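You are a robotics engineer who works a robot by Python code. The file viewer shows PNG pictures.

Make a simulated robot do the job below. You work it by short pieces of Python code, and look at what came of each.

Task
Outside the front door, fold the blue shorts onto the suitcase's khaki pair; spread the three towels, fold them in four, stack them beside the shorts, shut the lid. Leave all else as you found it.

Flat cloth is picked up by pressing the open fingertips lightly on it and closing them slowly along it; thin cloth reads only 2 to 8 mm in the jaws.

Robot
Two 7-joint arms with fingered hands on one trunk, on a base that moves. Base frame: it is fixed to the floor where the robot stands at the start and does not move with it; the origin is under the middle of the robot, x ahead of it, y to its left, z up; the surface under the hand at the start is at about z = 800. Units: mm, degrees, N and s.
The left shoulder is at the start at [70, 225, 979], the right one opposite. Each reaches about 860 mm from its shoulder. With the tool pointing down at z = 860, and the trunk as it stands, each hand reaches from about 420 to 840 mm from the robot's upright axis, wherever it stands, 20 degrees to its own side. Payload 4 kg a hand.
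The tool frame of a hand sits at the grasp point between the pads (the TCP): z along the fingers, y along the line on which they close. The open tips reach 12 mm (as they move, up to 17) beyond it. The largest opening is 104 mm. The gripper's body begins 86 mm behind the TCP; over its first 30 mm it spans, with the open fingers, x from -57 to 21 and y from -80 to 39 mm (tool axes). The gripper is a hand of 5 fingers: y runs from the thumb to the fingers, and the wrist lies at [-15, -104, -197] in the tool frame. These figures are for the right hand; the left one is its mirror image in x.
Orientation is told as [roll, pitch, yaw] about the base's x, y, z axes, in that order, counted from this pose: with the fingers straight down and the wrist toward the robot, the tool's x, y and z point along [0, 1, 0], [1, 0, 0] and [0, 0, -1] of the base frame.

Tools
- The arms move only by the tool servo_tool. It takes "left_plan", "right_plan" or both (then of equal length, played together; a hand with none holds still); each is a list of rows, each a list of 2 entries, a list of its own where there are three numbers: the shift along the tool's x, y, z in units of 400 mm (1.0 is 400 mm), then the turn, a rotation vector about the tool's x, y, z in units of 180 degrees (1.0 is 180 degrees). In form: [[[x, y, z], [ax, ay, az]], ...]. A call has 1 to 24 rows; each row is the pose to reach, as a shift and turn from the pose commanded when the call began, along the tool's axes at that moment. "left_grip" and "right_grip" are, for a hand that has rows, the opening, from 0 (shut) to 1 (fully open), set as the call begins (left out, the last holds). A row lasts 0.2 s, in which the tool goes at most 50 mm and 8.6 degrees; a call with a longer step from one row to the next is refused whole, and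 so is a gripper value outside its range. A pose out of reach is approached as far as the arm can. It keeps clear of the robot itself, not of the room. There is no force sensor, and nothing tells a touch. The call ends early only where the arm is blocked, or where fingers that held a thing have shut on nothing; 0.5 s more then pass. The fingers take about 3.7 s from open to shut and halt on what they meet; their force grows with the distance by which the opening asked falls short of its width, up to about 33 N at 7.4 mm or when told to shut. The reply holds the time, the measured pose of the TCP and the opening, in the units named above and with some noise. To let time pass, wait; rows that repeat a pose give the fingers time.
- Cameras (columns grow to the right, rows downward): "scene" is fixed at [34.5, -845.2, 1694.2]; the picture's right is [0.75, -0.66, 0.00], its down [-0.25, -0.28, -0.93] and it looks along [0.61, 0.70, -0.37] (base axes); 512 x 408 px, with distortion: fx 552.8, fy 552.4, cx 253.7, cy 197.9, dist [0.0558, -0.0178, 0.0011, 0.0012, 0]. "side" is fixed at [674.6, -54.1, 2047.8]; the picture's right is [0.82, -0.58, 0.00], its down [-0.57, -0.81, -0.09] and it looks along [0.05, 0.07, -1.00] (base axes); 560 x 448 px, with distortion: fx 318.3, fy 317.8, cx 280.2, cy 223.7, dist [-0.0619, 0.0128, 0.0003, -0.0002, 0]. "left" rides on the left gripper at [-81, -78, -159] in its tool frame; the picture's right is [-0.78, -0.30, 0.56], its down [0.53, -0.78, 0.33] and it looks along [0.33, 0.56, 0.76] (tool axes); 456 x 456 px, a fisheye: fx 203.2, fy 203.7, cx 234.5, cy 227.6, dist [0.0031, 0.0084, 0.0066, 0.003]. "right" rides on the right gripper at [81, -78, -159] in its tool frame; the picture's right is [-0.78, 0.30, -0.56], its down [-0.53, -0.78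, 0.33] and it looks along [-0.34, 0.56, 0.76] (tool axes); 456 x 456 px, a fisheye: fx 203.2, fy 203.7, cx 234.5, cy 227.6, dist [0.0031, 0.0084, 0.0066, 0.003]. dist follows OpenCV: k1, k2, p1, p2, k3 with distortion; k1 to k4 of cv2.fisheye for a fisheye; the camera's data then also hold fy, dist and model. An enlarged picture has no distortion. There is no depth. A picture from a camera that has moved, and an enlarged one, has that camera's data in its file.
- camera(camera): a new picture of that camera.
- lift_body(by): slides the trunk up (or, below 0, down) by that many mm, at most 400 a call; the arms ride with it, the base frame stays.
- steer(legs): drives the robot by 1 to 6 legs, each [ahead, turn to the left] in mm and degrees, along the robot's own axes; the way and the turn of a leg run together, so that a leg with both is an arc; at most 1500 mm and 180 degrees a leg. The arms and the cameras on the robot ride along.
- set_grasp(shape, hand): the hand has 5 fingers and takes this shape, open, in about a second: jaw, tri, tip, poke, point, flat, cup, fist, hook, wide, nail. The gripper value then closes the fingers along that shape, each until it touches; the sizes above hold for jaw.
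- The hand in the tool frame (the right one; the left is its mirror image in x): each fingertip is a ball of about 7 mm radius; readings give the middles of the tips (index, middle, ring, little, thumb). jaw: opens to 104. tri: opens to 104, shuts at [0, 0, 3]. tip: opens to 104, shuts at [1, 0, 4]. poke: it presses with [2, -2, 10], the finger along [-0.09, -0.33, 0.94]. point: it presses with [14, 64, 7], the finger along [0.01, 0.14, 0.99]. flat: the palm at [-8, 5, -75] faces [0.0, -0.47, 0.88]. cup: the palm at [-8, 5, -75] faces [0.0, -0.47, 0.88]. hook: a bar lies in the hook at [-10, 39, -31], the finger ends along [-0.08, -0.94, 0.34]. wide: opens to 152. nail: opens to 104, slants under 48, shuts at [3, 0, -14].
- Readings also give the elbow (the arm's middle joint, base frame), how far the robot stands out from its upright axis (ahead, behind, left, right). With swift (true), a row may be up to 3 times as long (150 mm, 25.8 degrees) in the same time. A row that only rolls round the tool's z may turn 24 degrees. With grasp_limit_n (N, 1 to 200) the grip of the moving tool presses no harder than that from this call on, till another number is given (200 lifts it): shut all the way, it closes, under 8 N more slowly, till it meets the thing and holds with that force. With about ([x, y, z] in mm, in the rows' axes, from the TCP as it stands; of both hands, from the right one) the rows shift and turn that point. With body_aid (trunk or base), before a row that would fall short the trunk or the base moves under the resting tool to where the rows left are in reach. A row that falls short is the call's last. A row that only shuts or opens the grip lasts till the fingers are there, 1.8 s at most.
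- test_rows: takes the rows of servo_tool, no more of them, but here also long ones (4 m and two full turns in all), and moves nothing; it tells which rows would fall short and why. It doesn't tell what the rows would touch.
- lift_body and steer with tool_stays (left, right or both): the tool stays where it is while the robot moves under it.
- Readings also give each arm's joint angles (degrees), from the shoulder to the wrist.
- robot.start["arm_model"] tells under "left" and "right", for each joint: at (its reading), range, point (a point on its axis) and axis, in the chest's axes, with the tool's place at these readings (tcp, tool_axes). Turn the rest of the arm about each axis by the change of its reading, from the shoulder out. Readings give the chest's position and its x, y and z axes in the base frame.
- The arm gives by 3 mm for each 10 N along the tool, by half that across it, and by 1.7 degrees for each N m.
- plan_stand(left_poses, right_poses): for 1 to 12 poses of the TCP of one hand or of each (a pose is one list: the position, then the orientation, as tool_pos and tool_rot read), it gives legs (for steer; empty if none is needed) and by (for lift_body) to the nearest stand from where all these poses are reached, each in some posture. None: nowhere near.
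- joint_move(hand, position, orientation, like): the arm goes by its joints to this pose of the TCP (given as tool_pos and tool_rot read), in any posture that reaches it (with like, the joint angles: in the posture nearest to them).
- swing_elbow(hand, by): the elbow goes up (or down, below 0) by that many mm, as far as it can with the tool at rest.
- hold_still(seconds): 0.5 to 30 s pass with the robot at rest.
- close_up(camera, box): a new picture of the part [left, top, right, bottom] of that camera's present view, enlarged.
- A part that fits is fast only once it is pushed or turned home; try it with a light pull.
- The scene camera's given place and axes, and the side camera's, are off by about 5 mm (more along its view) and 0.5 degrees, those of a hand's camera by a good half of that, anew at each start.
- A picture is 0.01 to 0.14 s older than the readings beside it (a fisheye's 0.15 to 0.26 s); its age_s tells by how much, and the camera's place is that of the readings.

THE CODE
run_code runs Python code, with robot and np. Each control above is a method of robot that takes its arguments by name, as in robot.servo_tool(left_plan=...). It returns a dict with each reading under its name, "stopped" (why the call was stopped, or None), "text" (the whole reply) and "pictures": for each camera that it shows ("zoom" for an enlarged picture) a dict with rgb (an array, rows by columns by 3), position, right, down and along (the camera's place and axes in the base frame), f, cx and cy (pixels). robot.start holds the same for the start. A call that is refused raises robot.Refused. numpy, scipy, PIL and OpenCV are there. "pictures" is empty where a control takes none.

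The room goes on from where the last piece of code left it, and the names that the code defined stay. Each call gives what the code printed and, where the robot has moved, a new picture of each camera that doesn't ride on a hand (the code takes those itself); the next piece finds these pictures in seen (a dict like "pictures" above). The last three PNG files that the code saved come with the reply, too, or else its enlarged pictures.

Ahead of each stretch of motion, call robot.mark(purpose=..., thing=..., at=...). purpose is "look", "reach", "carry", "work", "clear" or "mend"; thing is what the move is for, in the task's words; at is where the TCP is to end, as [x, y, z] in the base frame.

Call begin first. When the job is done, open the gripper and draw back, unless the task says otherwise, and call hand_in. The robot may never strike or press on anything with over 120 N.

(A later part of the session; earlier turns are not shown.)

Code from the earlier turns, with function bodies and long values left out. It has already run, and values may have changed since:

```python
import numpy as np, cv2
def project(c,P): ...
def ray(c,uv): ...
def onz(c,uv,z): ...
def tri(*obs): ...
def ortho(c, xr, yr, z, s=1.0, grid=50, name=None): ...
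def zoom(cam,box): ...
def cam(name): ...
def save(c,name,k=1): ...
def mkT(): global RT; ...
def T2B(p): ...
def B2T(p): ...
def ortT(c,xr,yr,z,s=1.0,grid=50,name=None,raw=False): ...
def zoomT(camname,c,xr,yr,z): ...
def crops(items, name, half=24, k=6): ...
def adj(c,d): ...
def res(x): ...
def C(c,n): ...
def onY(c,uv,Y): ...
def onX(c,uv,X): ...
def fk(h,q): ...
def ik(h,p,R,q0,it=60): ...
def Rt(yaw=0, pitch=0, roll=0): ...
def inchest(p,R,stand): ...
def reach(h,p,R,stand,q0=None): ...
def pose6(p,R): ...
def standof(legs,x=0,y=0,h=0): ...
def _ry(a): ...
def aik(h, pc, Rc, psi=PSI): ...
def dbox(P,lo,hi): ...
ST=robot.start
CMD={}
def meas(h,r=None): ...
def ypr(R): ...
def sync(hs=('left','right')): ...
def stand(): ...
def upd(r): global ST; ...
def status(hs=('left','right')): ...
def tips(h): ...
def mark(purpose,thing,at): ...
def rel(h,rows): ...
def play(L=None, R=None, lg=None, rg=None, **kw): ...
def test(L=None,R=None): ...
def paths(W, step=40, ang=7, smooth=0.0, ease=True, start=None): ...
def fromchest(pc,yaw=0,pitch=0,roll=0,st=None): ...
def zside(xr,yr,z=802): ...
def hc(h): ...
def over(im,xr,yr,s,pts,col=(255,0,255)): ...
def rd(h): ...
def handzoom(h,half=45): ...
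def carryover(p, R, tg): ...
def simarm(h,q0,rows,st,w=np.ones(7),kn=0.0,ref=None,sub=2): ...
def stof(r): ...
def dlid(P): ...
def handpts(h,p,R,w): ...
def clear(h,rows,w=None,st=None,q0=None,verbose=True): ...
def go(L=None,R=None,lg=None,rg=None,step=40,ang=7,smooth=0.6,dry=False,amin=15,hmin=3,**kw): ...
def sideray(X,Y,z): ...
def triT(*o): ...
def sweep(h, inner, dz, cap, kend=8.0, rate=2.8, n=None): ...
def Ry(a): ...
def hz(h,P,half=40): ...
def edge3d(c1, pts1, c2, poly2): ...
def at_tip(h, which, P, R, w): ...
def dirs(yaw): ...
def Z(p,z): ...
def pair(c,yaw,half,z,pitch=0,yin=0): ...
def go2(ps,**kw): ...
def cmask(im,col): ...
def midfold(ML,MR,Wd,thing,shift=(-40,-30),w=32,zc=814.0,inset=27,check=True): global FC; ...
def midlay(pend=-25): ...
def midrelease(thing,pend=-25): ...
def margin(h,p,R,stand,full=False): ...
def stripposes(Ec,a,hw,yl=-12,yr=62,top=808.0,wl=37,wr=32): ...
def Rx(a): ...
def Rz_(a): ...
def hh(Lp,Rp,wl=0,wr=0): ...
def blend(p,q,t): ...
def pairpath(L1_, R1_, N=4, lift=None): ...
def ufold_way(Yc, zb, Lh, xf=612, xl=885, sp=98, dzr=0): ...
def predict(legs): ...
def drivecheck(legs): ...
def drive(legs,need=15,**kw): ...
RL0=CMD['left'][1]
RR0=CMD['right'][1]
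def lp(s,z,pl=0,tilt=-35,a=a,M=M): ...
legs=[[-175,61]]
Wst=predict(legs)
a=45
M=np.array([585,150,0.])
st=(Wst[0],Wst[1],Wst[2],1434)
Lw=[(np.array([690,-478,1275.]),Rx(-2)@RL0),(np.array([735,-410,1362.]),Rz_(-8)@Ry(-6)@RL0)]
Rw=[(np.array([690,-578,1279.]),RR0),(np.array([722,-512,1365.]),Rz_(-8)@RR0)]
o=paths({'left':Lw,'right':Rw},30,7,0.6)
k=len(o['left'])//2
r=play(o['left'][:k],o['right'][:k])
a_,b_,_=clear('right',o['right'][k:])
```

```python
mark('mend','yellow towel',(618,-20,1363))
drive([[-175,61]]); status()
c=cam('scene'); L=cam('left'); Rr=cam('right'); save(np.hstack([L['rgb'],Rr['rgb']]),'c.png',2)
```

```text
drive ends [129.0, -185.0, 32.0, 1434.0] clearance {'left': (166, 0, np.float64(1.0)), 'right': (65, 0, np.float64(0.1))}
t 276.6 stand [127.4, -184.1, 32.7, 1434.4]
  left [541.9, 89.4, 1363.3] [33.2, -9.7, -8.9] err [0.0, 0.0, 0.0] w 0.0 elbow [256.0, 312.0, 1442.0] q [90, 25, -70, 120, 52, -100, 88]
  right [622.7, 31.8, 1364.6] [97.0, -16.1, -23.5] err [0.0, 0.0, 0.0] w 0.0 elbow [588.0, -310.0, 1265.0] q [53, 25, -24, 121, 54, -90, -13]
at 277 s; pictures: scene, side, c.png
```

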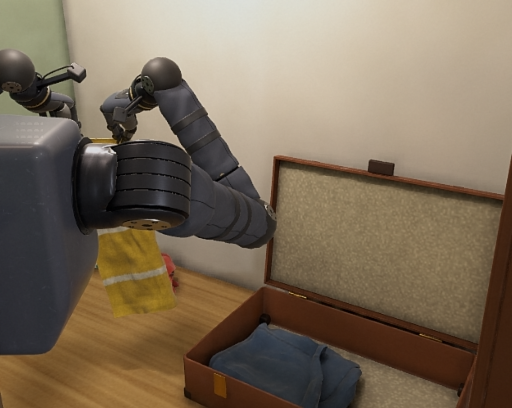

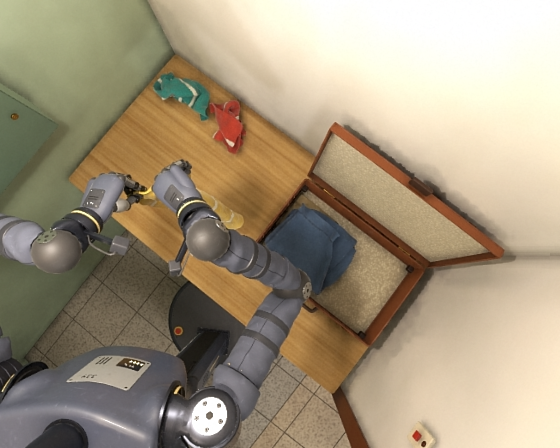

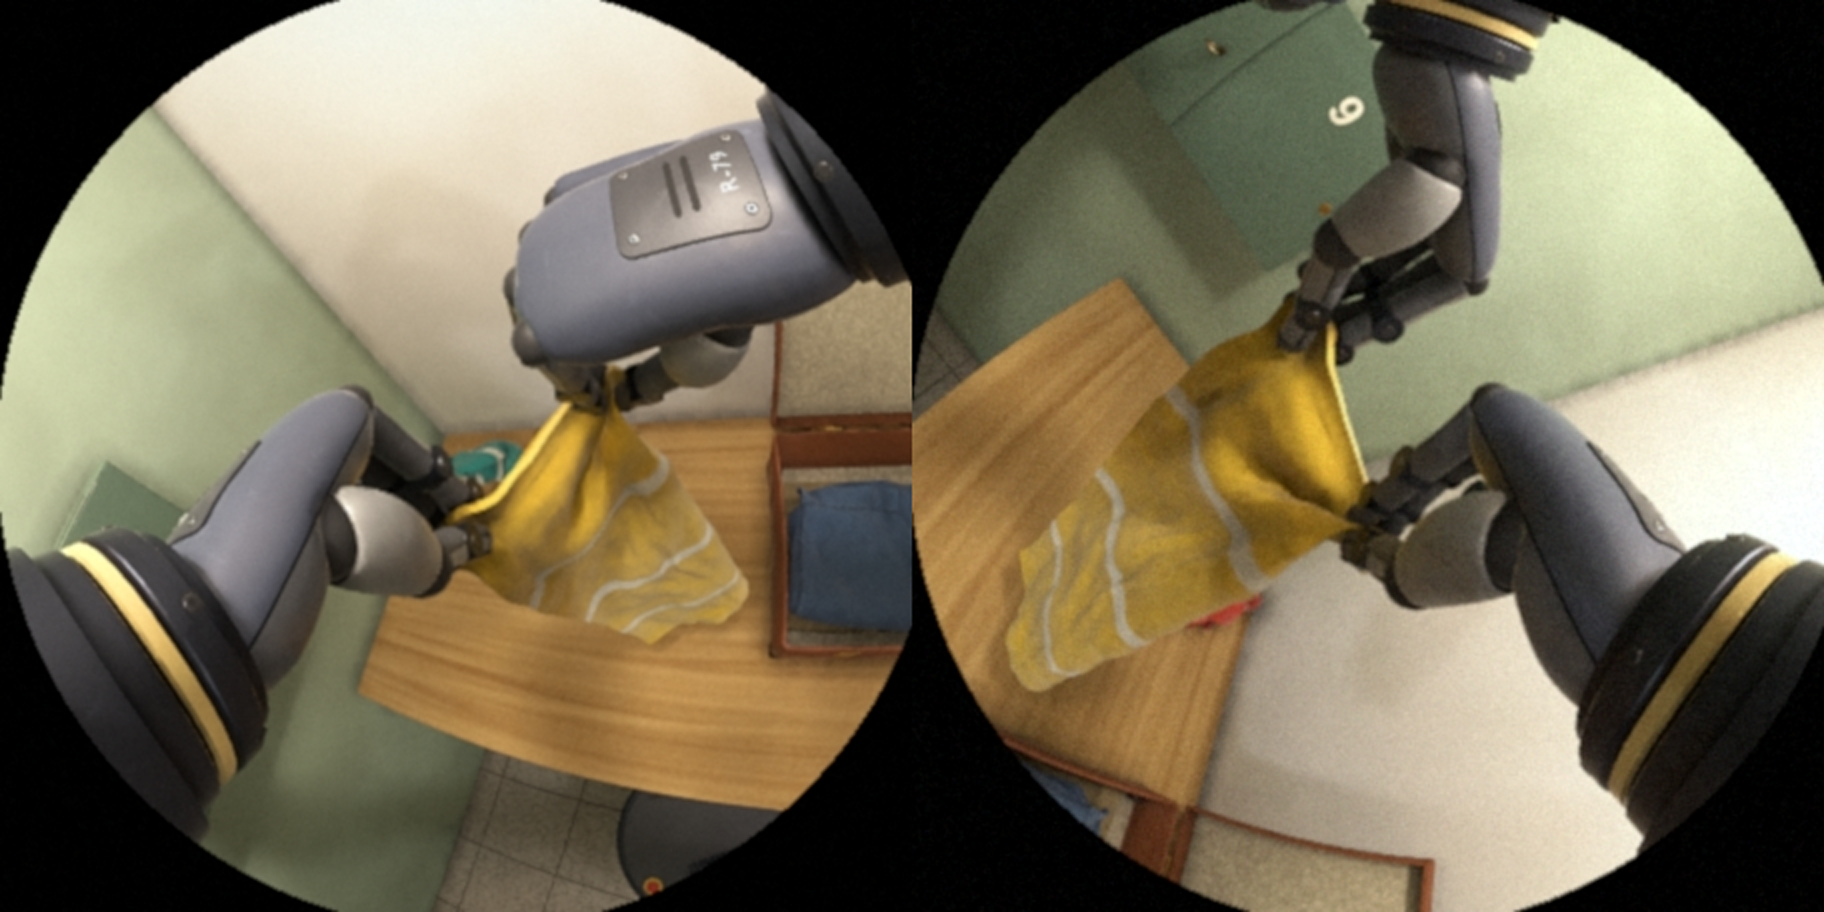

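```python
a=45; M=np.array([585,150,0.]); n,e=dirs(a)
def lp(s,z,pl=0,tilt=-35,off=-12):
    c=Z(M+s*n+off*e,z); Rz=Rz_(a)
    return (c-52*e,Rz@Rx(-12)@Rt(-20,pl)),(c+52*e+[0,0,3],Rz@Ry(tilt)@Rt(42,10))
mark('mend','yellow towel',lp(-232,828)[1][0])
go2([lp(205,1260,-5)],step=24); status()
upd(robot.hold_still(seconds=0.8))
L=cam('left'); Rr=cam('right'); save(np.hstack([L['rgb'],Rr['rgb']]),'c.png',2)
s2=C(zoom('scene',[40,180,280,400]),'scene'); save(s2,'b.png',2)
```

```text
left arm clearance (140, 'box', 7) hand (163, 'box', 13) joint margin 17 j 6 end elbow [234.0, 323.0, 1388.0]
right arm clearance (281, 'wallB', 13) hand (226, 'wallB', 13) joint margin 21 j 2 end elbow [554.0, -147.0, 1320.0]
t 279.9 stand [125.8, -183.1, 32.7, 1434.4]
  left [684.7, 339.4, 1261.2] [26.6, -9.3, -11.6] err [-0.0, -0.8, 1.2] w 0.0 elbow [234.0, 322.0, 1385.0] q [79, 29, -70, 67, 60, -54, 36]
  right [754.3, 269.2, 1266.2] [88.9, -16.3, -23.5] err [-3.9, 2.5, 3.2] w 0.0 elbow [562.0, -154.0, 1330.0] q [69, 0, -44, 53, 41, -51, -25]
at 282 s; pictures: scene, side, c.png, b.png
```

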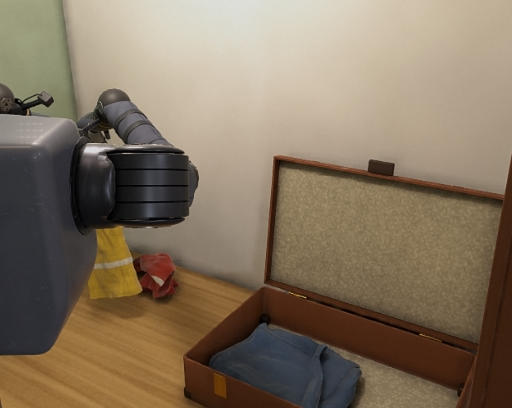

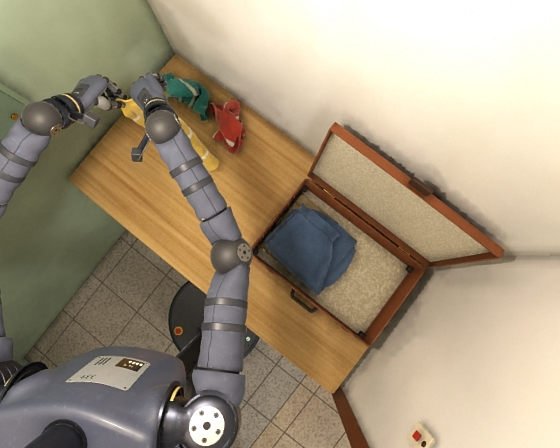

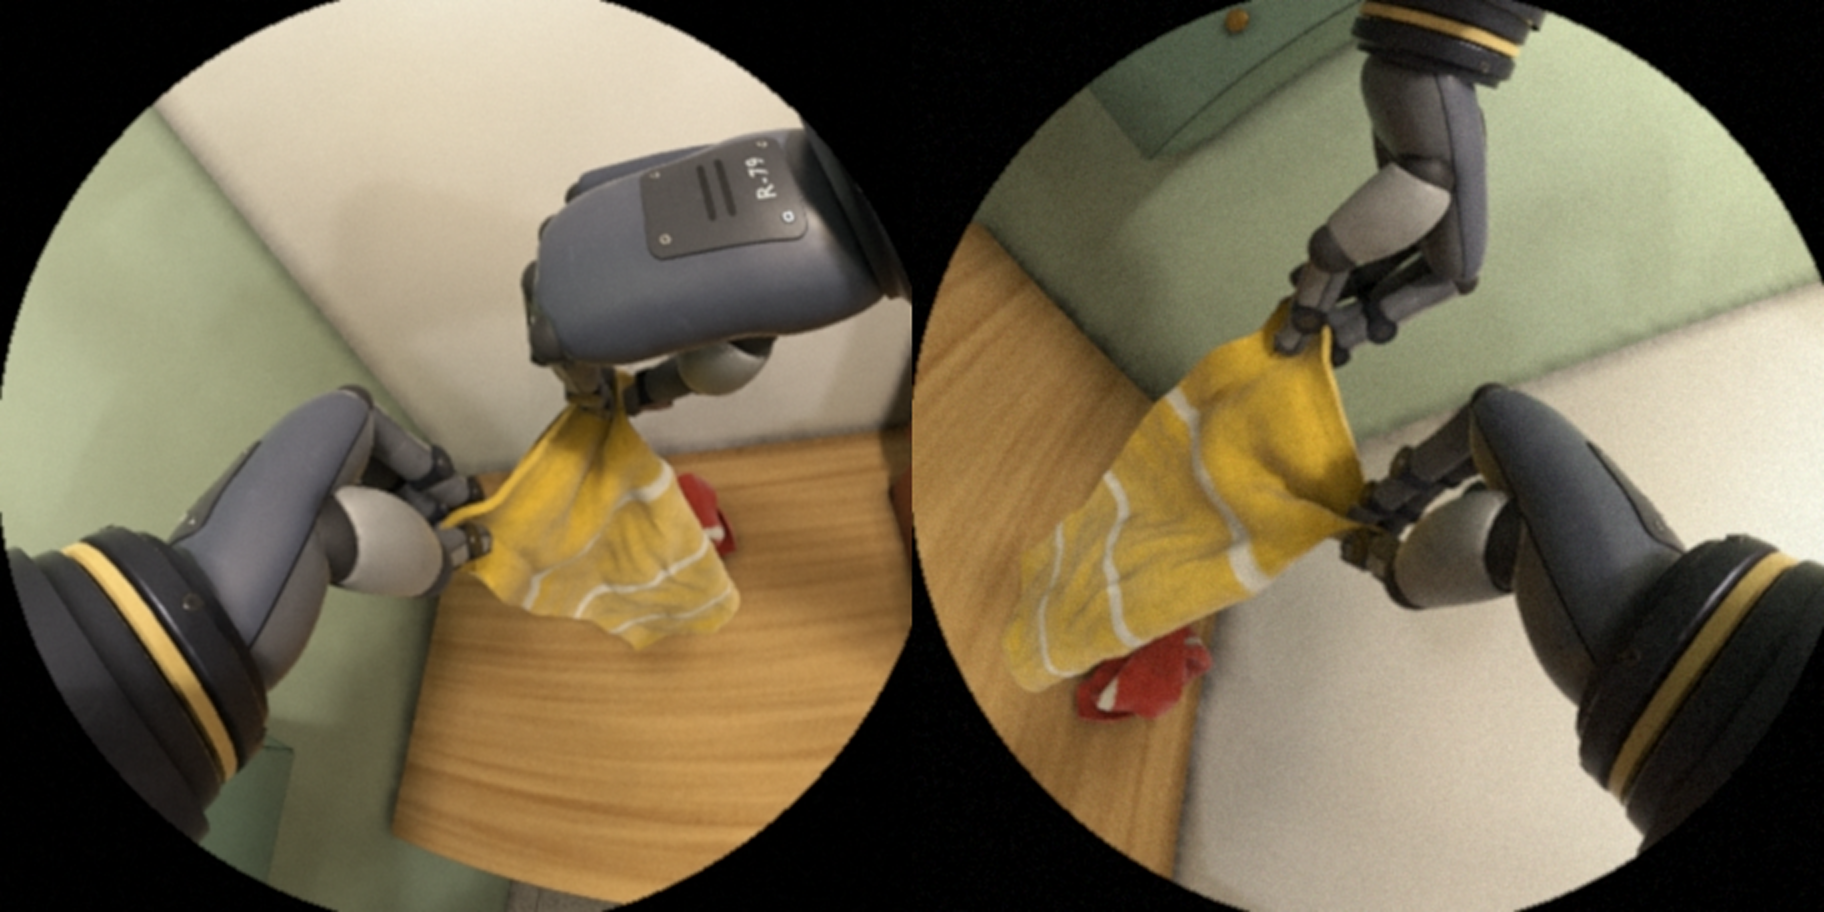

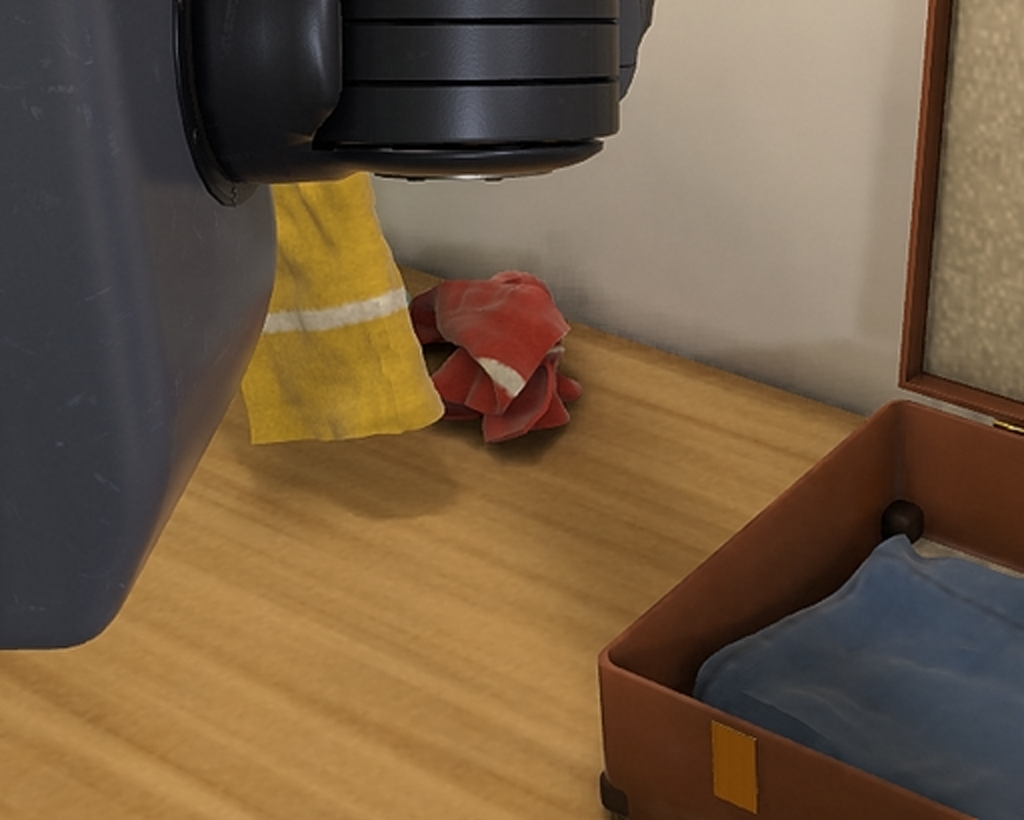

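```python
path=[lp(185,1215,-5),lp(120,1140,-7),lp(-20,1005,-10),lp(-170,880,-15),lp(-238,830,-20)]
go2(path,step=[16,22,28,28,18]); status()
s1=zside((350,900),(-150,400),810); ortT(s1,(350,900),(-150,400),810,s=1.6,name='a.png')
L=cam('left'); Rr=cam('right'); save(np.hstack([L['rgb'],Rr['rgb']]),'c.png',2)
```

```text
left arm clearance (145, 'box', 6) hand (39, 'table', 27) joint margin 39 j 4 end elbow [5.0, 168.0, 1134.0]
right arm clearance (129, 'table', 27) hand (45, 'table', 27) joint margin 24 j 2 end elbow [282.0, -456.0, 1128.0]
t 291.1 stand [125.6, -183.8, 32.7, 1434.5]
  left [373.9, 25.9, 831.6] [29.7, -23.8, -12.6] err [2.5, -1.0, 1.6] w 0.0 elbow [8.0, 168.0, 1134.0] q [3, 28, -80, 87, -66, -54, 121]
  right [443.0, -43.4, 835.5] [88.6, -16.5, -23.6] err [-2.0, 3.2, 2.5] w 0.0 elbow [280.0, -455.0, 1127.0] q [-18, 17, -36, 91, -20, -9, -3]
at 291 s; pictures: scene, side, a.png, c.png
```

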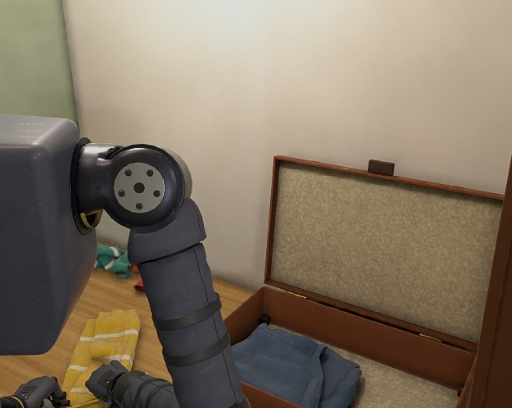

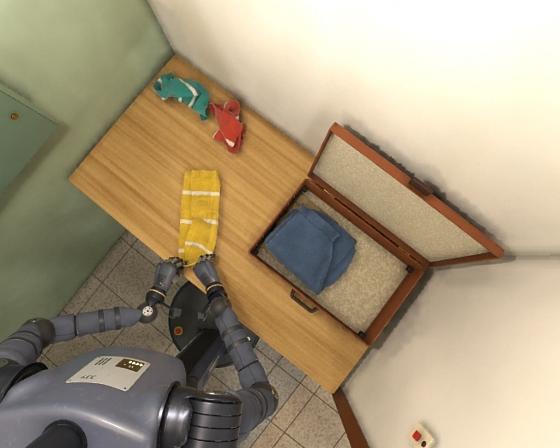

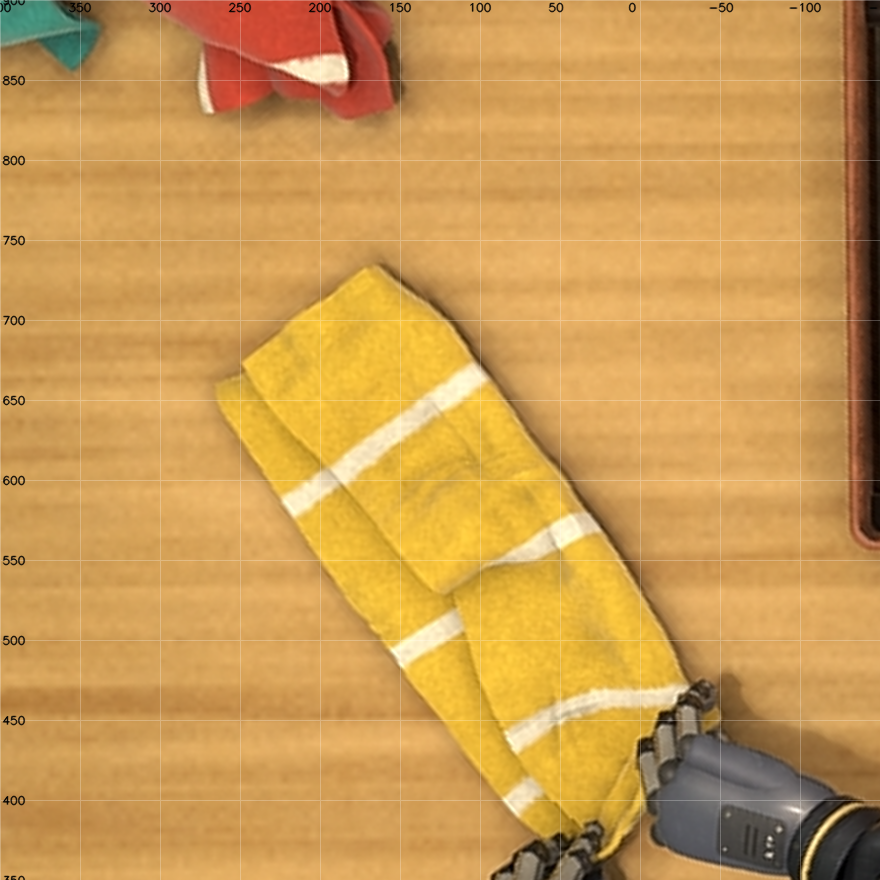

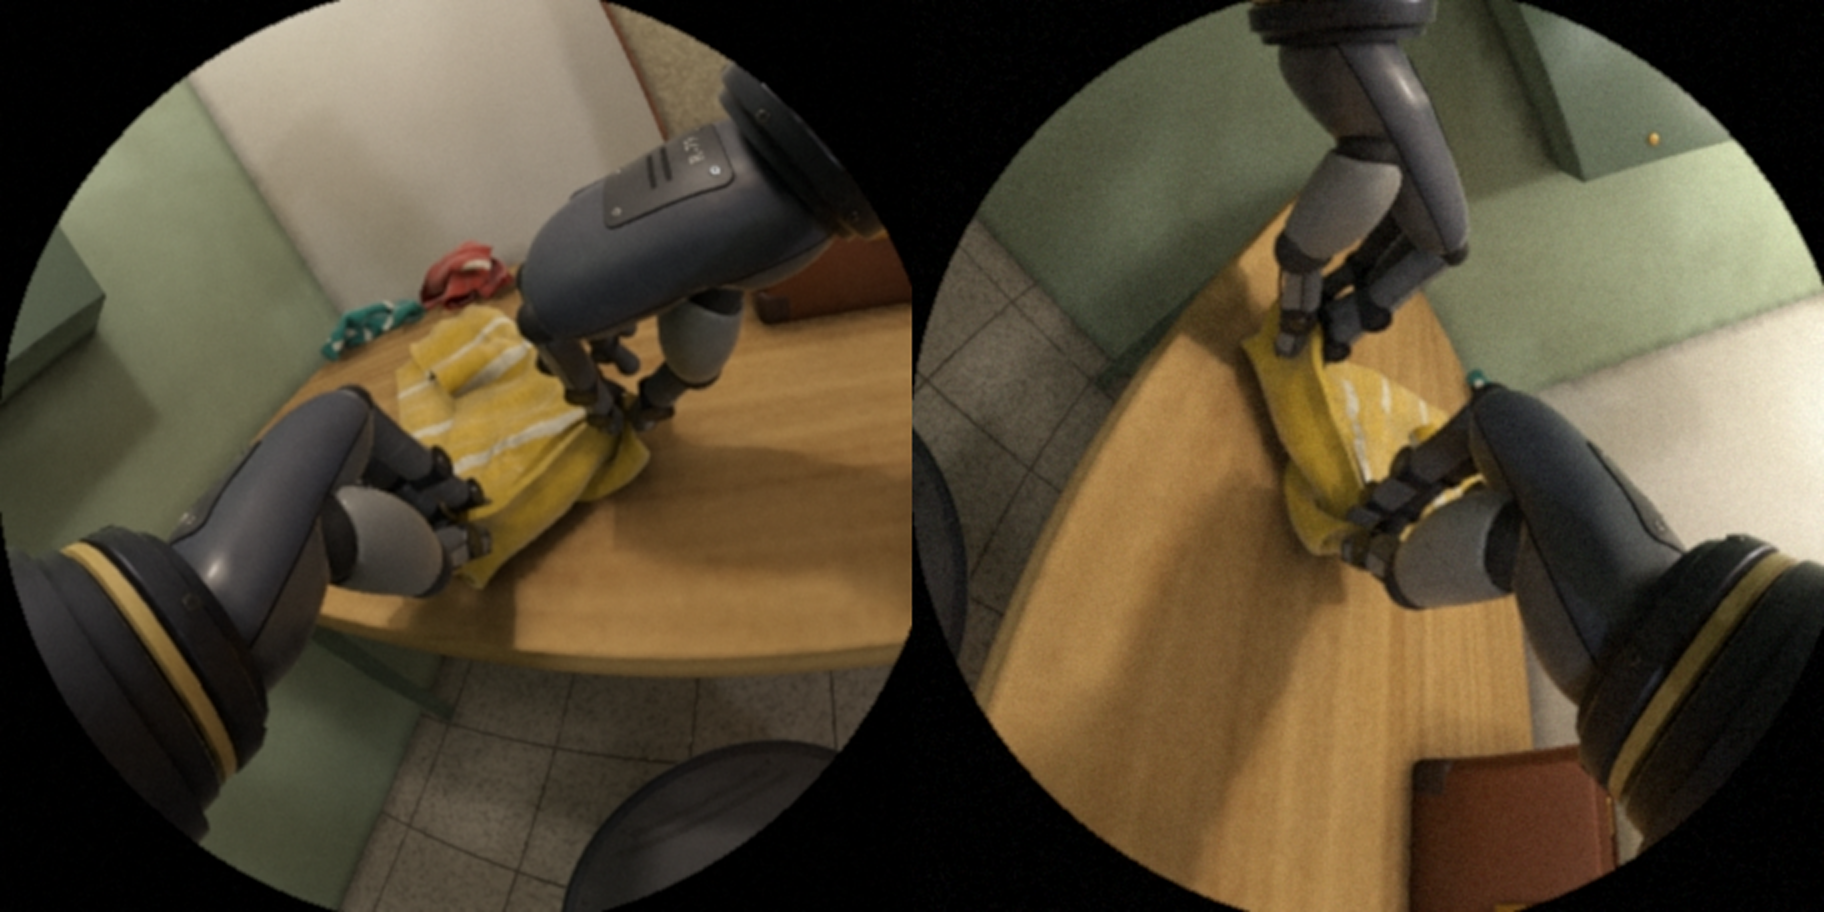

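```python
z1=hz('left',(420,-10,820),85); save(z1,'a.png')
z2=hz('right',(400,10,820),85); save(z2,'b.png')
s1=zside((300,560),(-120,160),820); ortT(s1,(300,560),(-120,160),820,s=3,name='c.png',grid=25)
```

```text
at 291 s; pictures: a.png, b.png, c.png
```

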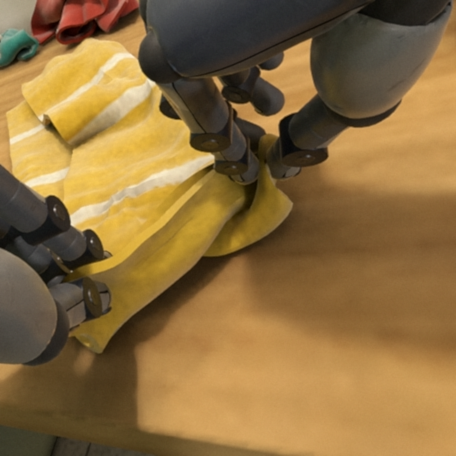

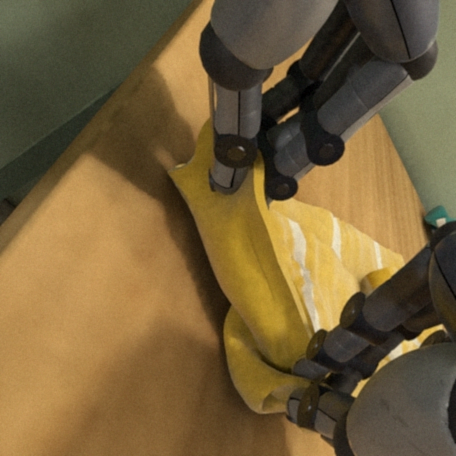

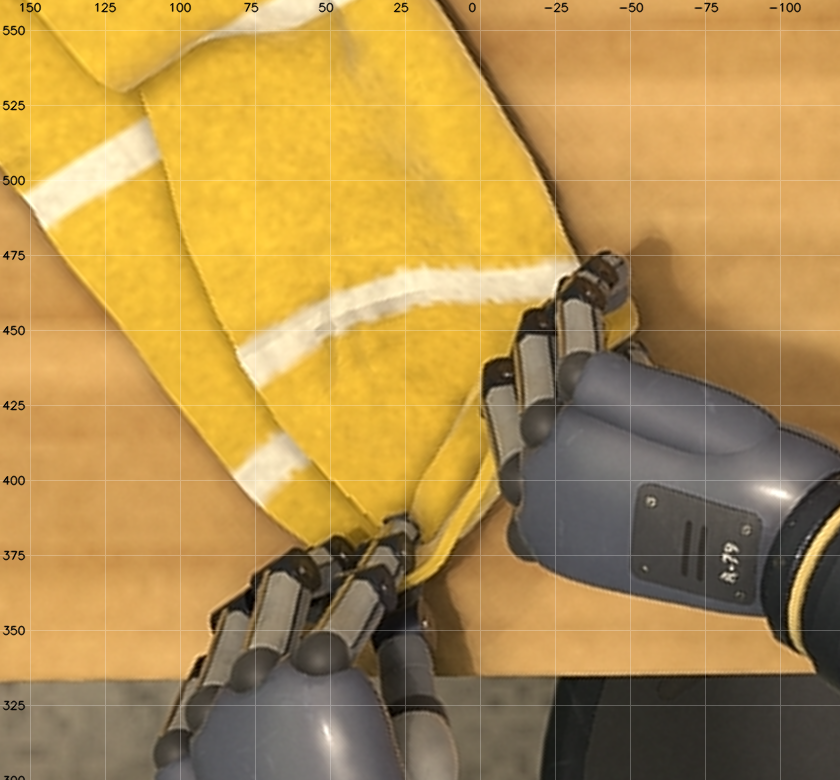

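```python
n,e=dirs(38)
pL,RL=CMD['left']; pR,RR=CMD['right']
def rel_pose(t):
    # t 0..1 along the letting-go stroke
    k=min(1,t*2)
    l=(Z(pL-n*70*t,830-3*k),blend((pL,RL),(pL,Rt(26,2,-8)),k)[1]); r=(Z(pR-n*78*t,833-6*k),blend((pR,RR),(pR,Rt(88,6,-10)),k)[1]); return l,r
rows=[rel_pose(t) for t in np.linspace(0.1,1,10)]
for i in (0,4,9): print(hh(*rows[i],30,30))
for h,j in (('left',0),('right',1)): clear(h,[r[j] for r in rows],30)
test([r[0] for r in rows],[r[1] for r in rows])
print(ypr(RL),ypr(RR))
```

```text
30
7
10
left arm clearance (163, 'table', 0) hand (39, 'table', 0) joint margin 44 j 4 end elbow [10.0, 186.0, 1141.0]
right arm clearance (141, 'table', 0) hand (44, 'table', 4) joint margin 42 j 4 end elbow [330.0, -470.0, 1133.0]
every row is in reach
left fingertips at the last pose, as now bent (base frame): [[319.0, 71.0, 822.0], [302.0, 81.0, 821.0], [290.0, 91.0, 824.0], [280.0, 106.0, 833.0], [305.0, 69.0, 825.0]]
right fingertips at the last pose, as now bent (base frame): [[387.0, 20.0, 820.0], [402.0, 23.0, 823.0], [419.0, 22.0, 831.0], [431.0, 29.0, 847.0], [393.0, 6.0, 824.0]]
[ 29.6 -23.7 -12.3] [ 88.3 -16.1 -23.5]
at 291 s; pictures: scene, side
```

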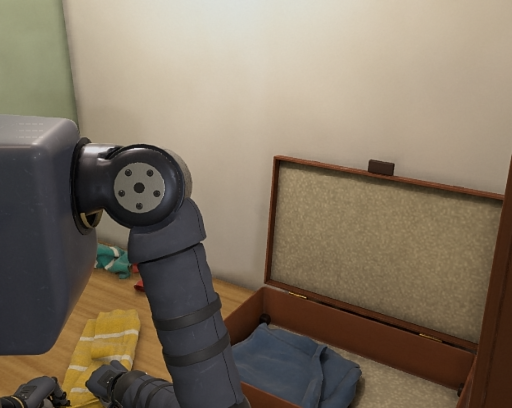

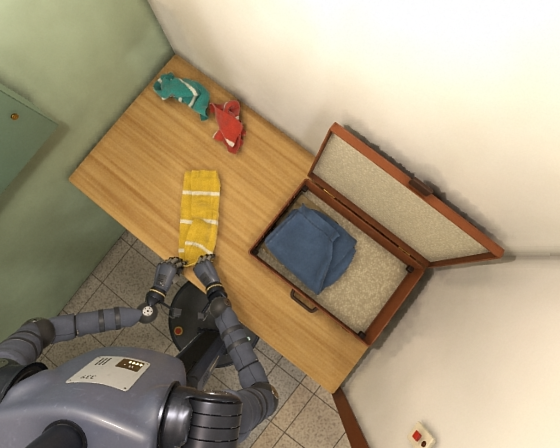

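```python
def rel_pose(t):
    k=min(1,t*2)
    l=(Z(pL-n*70*t,830-2*k),blend((pL,RL),(pL,Rt(26,0,-14)),k)[1]); r=(Z(pR-n*78*t,833-8*k),blend((pR,RR),(pR,Rt(88,-2,-12)),k)[1]); return l,r
rows=[rel_pose(t) for t in np.linspace(0.1,1,10)]
print([hh(*rows[i],30,30) for i in (0,4,9)])
mark('clear','yellow towel',rows[-1][1][0]+[0,0,50])
l,r=rows[-1]
rows+=[((l[0]-n*4+[0,0,15],l[1]),(r[0]-n*4+[0,0,15],r[1])),((l[0]-n*6-e*4+[0,0,40],l[1]),(r[0]-n*6+e*4+[0,0,40],r[1])),((l[0]-n*6-e*8+[0,0,55],l[1]),(r[0]-n*6+e*8+[0,0,55],r[1]))]
play([r[0] for r in rows],[r[1] for r in rows],lg=30,rg=30); status()
s1=zside((280,800),(-150,350),810); ortT(s1,(280,800),(-150,350),810,s=1.8,name='a.png')
z1=hz('left',(400,20,810),110); z2=hz('right',(400,20,810),110); save(np.hstack([z1['rgb'],z2['rgb']]),'b.png',2)
```

```text
[36, 33, 34]
t 294.8 stand [125.7, -183.8, 32.7, 1434.7]
  left [305.6, -13.6, 883.2] [26.3, -0.2, -14.1] err [-1.0, -0.0, 0.2] w 32.5 elbow [-14.0, 216.0, 1164.0] q [5, 38, -82, 113, -28, -59, 95]
  right [382.2, -103.4, 879.8] [88.0, -2.1, -12.1] err [-1.5, 1.2, -0.2] w 31.6 elbow [324.0, -512.0, 1156.0] q [-19, 31, -47, 113, -7, -39, 0]
at 295 s; pictures: scene, side, a.png, b.png
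```

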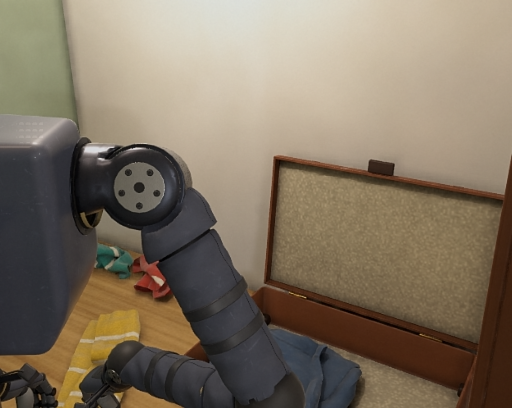

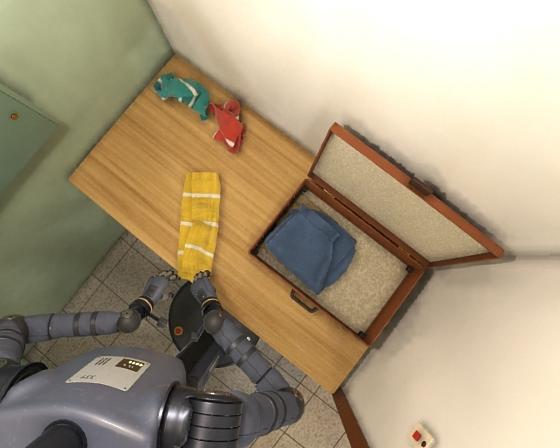

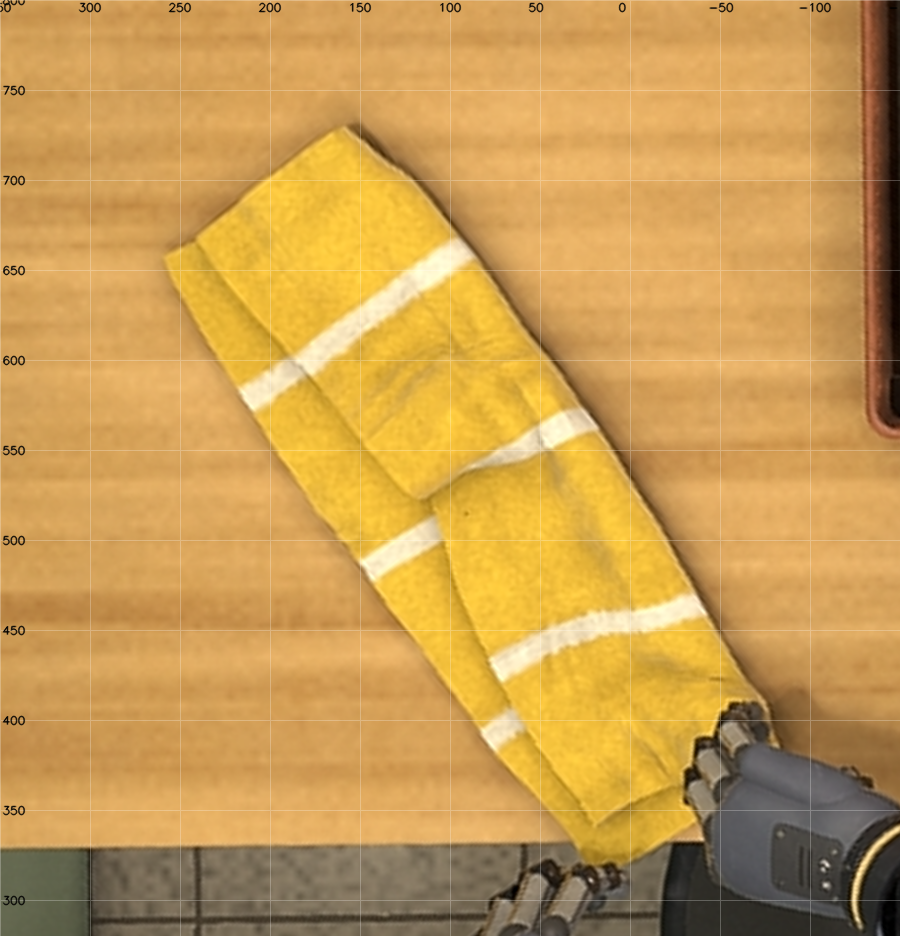

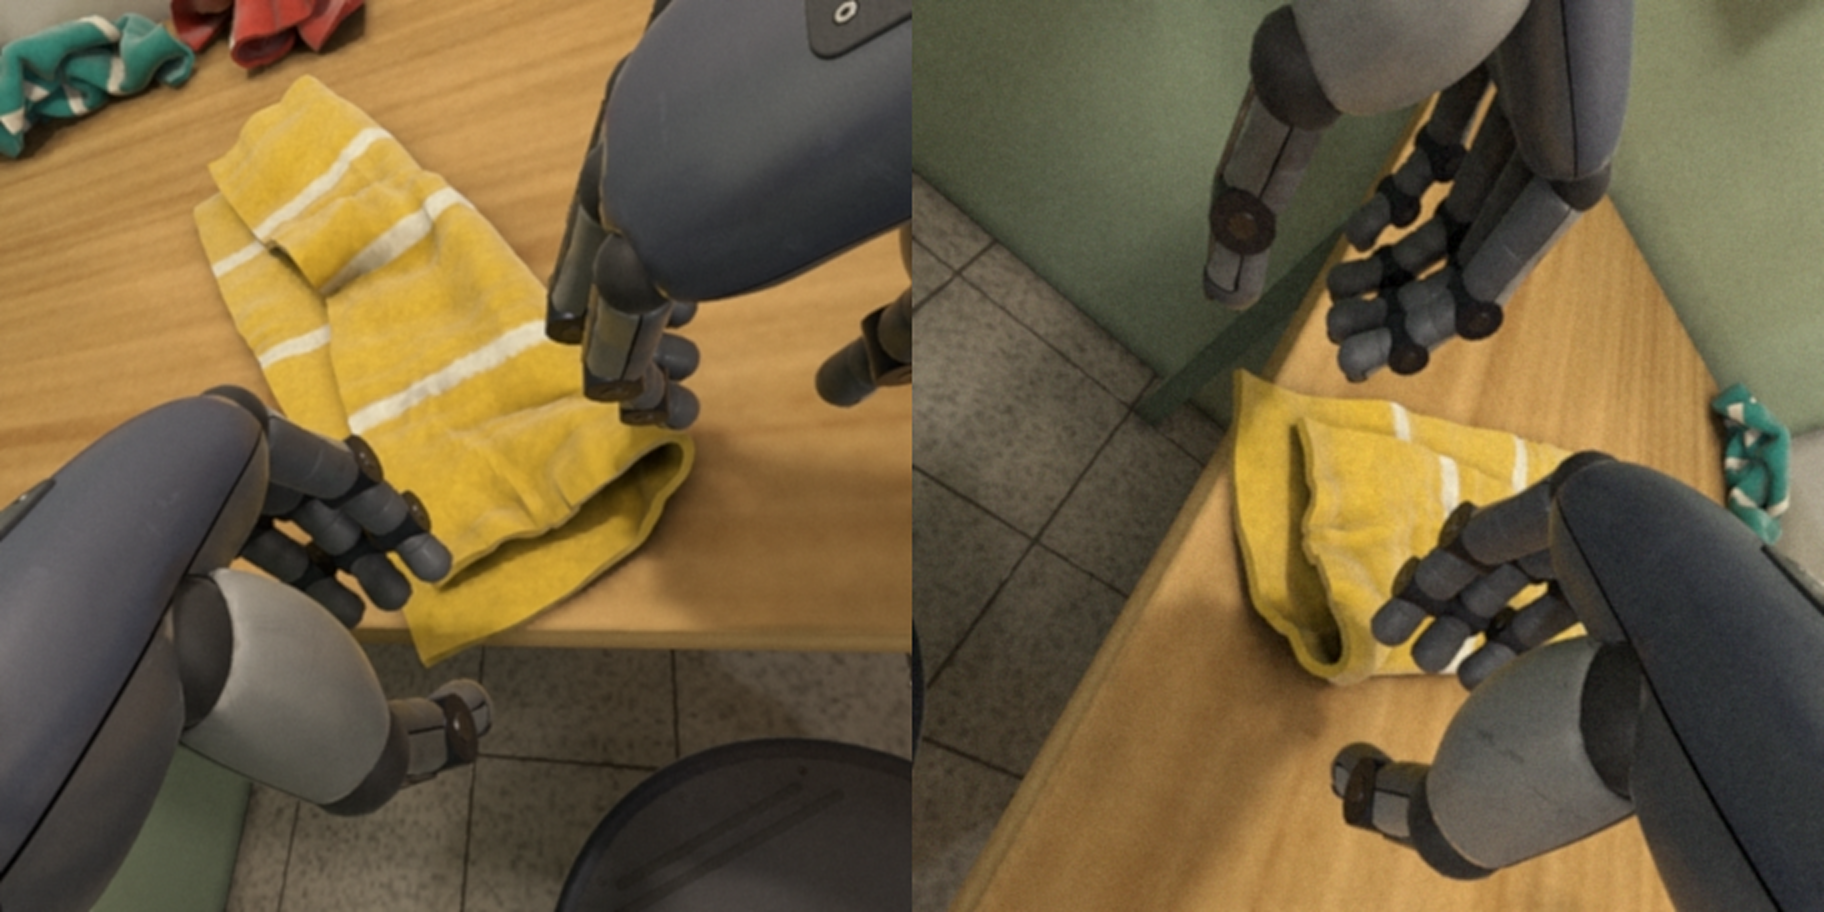

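```python
n,e=dirs(35)
P=np.array([342,20,0.])+43*n+21*e
RLp=Rt(35,-1,-3)
Rwait=(np.array([590,-15,900.]),Rt(55,0,12))
print(P,hh((Z(P,818),RLp),Rwait,34,34))
mark('mend','yellow towel',Z(P,818))
go(L=[(Z(P-12*n,868),RLp),(Z(P,842),RLp),(Z(P,818.5),RLp)],R=[(np.array([500,-70,900.]),Rt(72,0,0)),(np.array([570,-28,900.]),Rt(60,0,9)),Rwait],lg=34,rg=34,step=[35,22,9])
print(rd('left')); status()
z1=hz('left',Z(P,810),70); z2=hz('right',Z(P,810),70); save(np.hstack([z1['rgb'],z2['rgb']]),'b.png',2)
```

```text
[389.26864307  27.46159383   0.        ] 124
left arm clearance (162, 'table', 10) hand (41, 'table', 10) joint margin 32 j 4 end elbow [65.0, 170.0, 1129.0]
right arm clearance (126, 'cleft', 10) hand (63, 'cleft', 5) joint margin 31 j 4 end elbow [431.0, -403.0, 1136.0]
l cmdz 818.5 err [-0.1, -0.1, 1.0] rot [-0.3, -0.1, 0.1] w 35.3 tipz [4.0, 3.2, -0.4, -12.1, 2.9] tipy [22.9, 24.0, -24.6]
t 297.5 stand [125.6, -183.8, 32.7, 1434.0]
  left [389.1, 27.4, 819.5] [34.9, -1.3, -3.1] err [-0.1, -0.1, 1.0] w 35.3 elbow [64.0, 171.0, 1129.0] q [12, 22, -79, 90, -24, -65, 93]
  right [588.5, -14.0, 899.8] [54.9, 0.1, 12.0] err [-1.5, 1.0, -0.2] w 34.7 elbow [430.0, -402.0, 1135.0] q [10, 24, -34, 90, 31, -47, 10]
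at 297 s; pictures: scene, side, b.png
```

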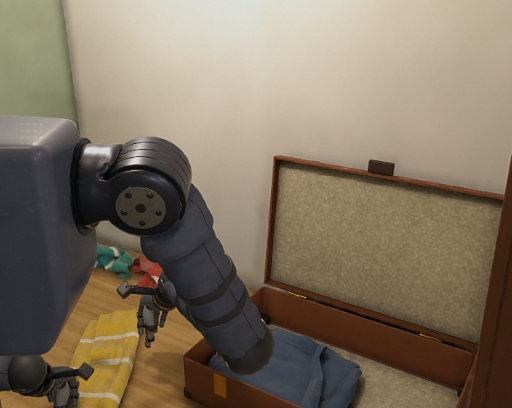

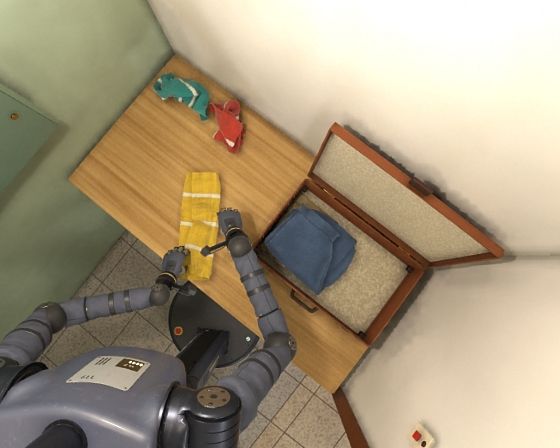

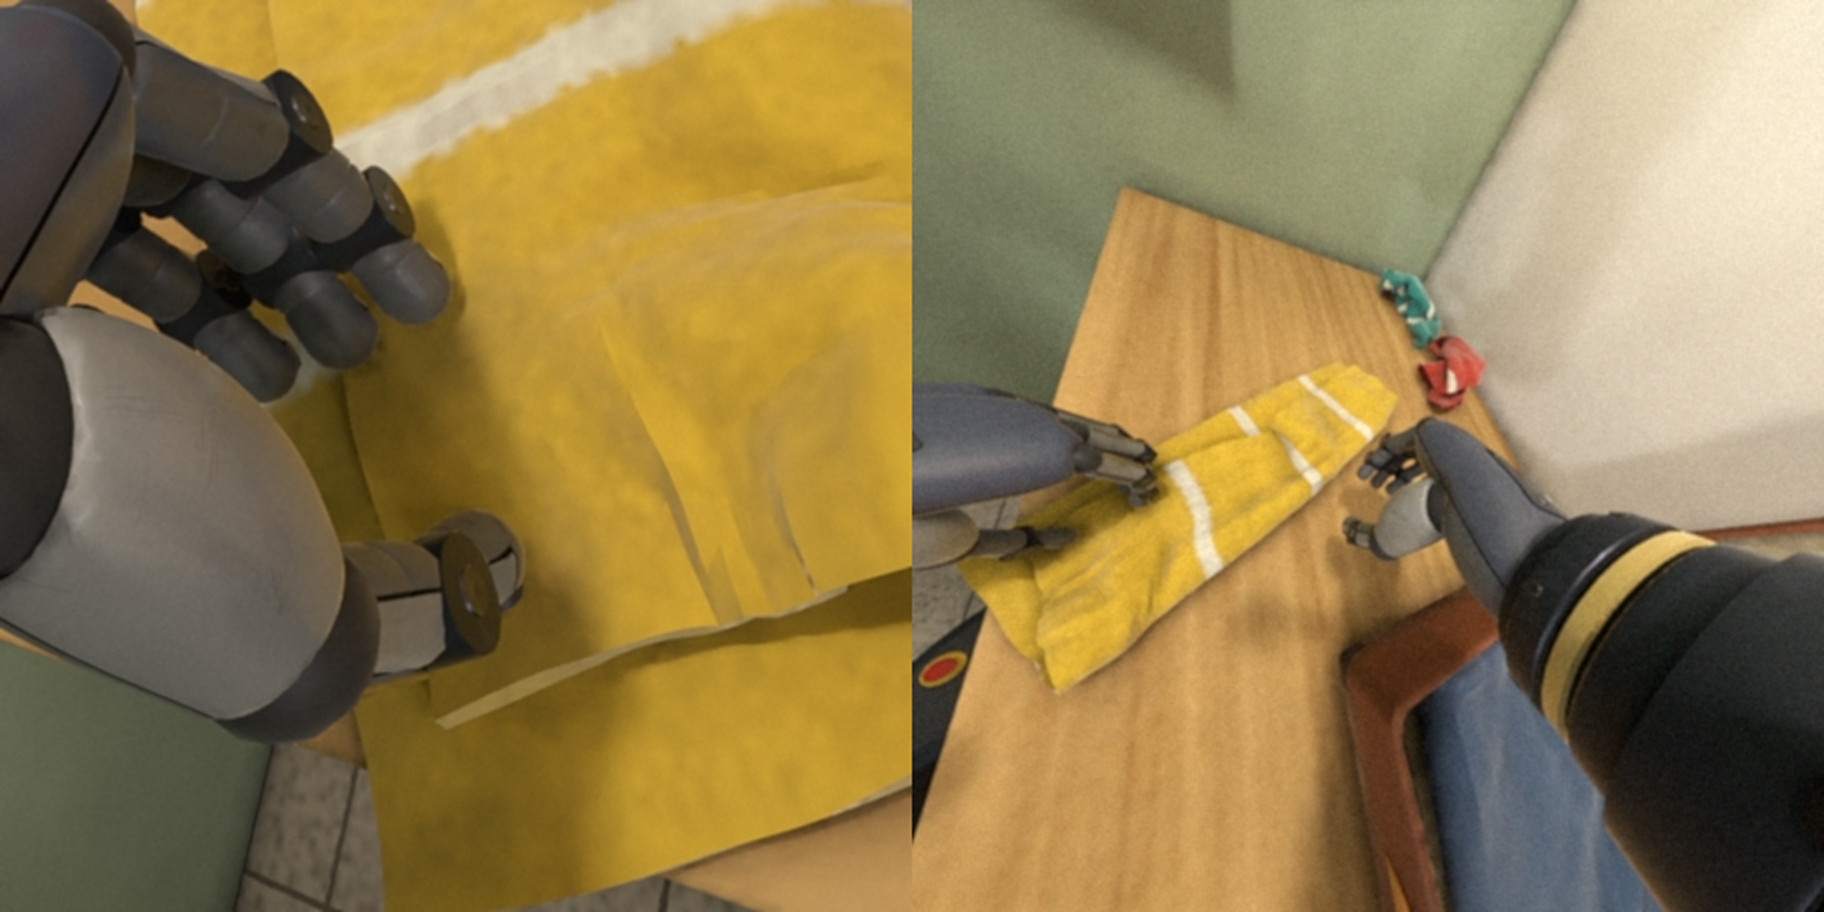

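```python
play(L=[(Z(P,817.5),RLp)]*2,lg=0); print(rd('left'))
go(L=[(Z(P-2*n,830),RLp),(Z(P-20*n,842),Rt(35,3,-3))],step=7); print(rd('left'))
s1=zside((280,800),(-150,350),810); ortT(s1,(280,800),(-150,350),810,s=1.8,name='a.png')
z1=hz('left',Z(P,810),100); z2=hz('right',Z(P+60*n,810),80); save(np.hstack([z1['rgb'],z2['rgb']]),'b.png',2)
```

```text
l cmdz 817.5 err [0.1, -0.1, 1.2] rot [-0.3, -0.1, 0.1] w 19.5 tipz [4.2, 4.0, 0.4, -11.8, 3.8] tipy [15.9, 14.8, -19.5]
left arm clearance (164, 'table', 0) hand (43, 'table', 0) joint margin 45 j 2 end elbow [57.0, 178.0, 1132.0]
l cmdz 842.0 err [-0.7, 0.2, -0.1] rot [0.1, 0.1, 0.1] w 0.0 tipz [4.4, 4.4, -0.1, -12.7, 2.5] tipy [4.3, 1.3, -9.4]
at 301 s; pictures: scene, side, a.png, b.png
```

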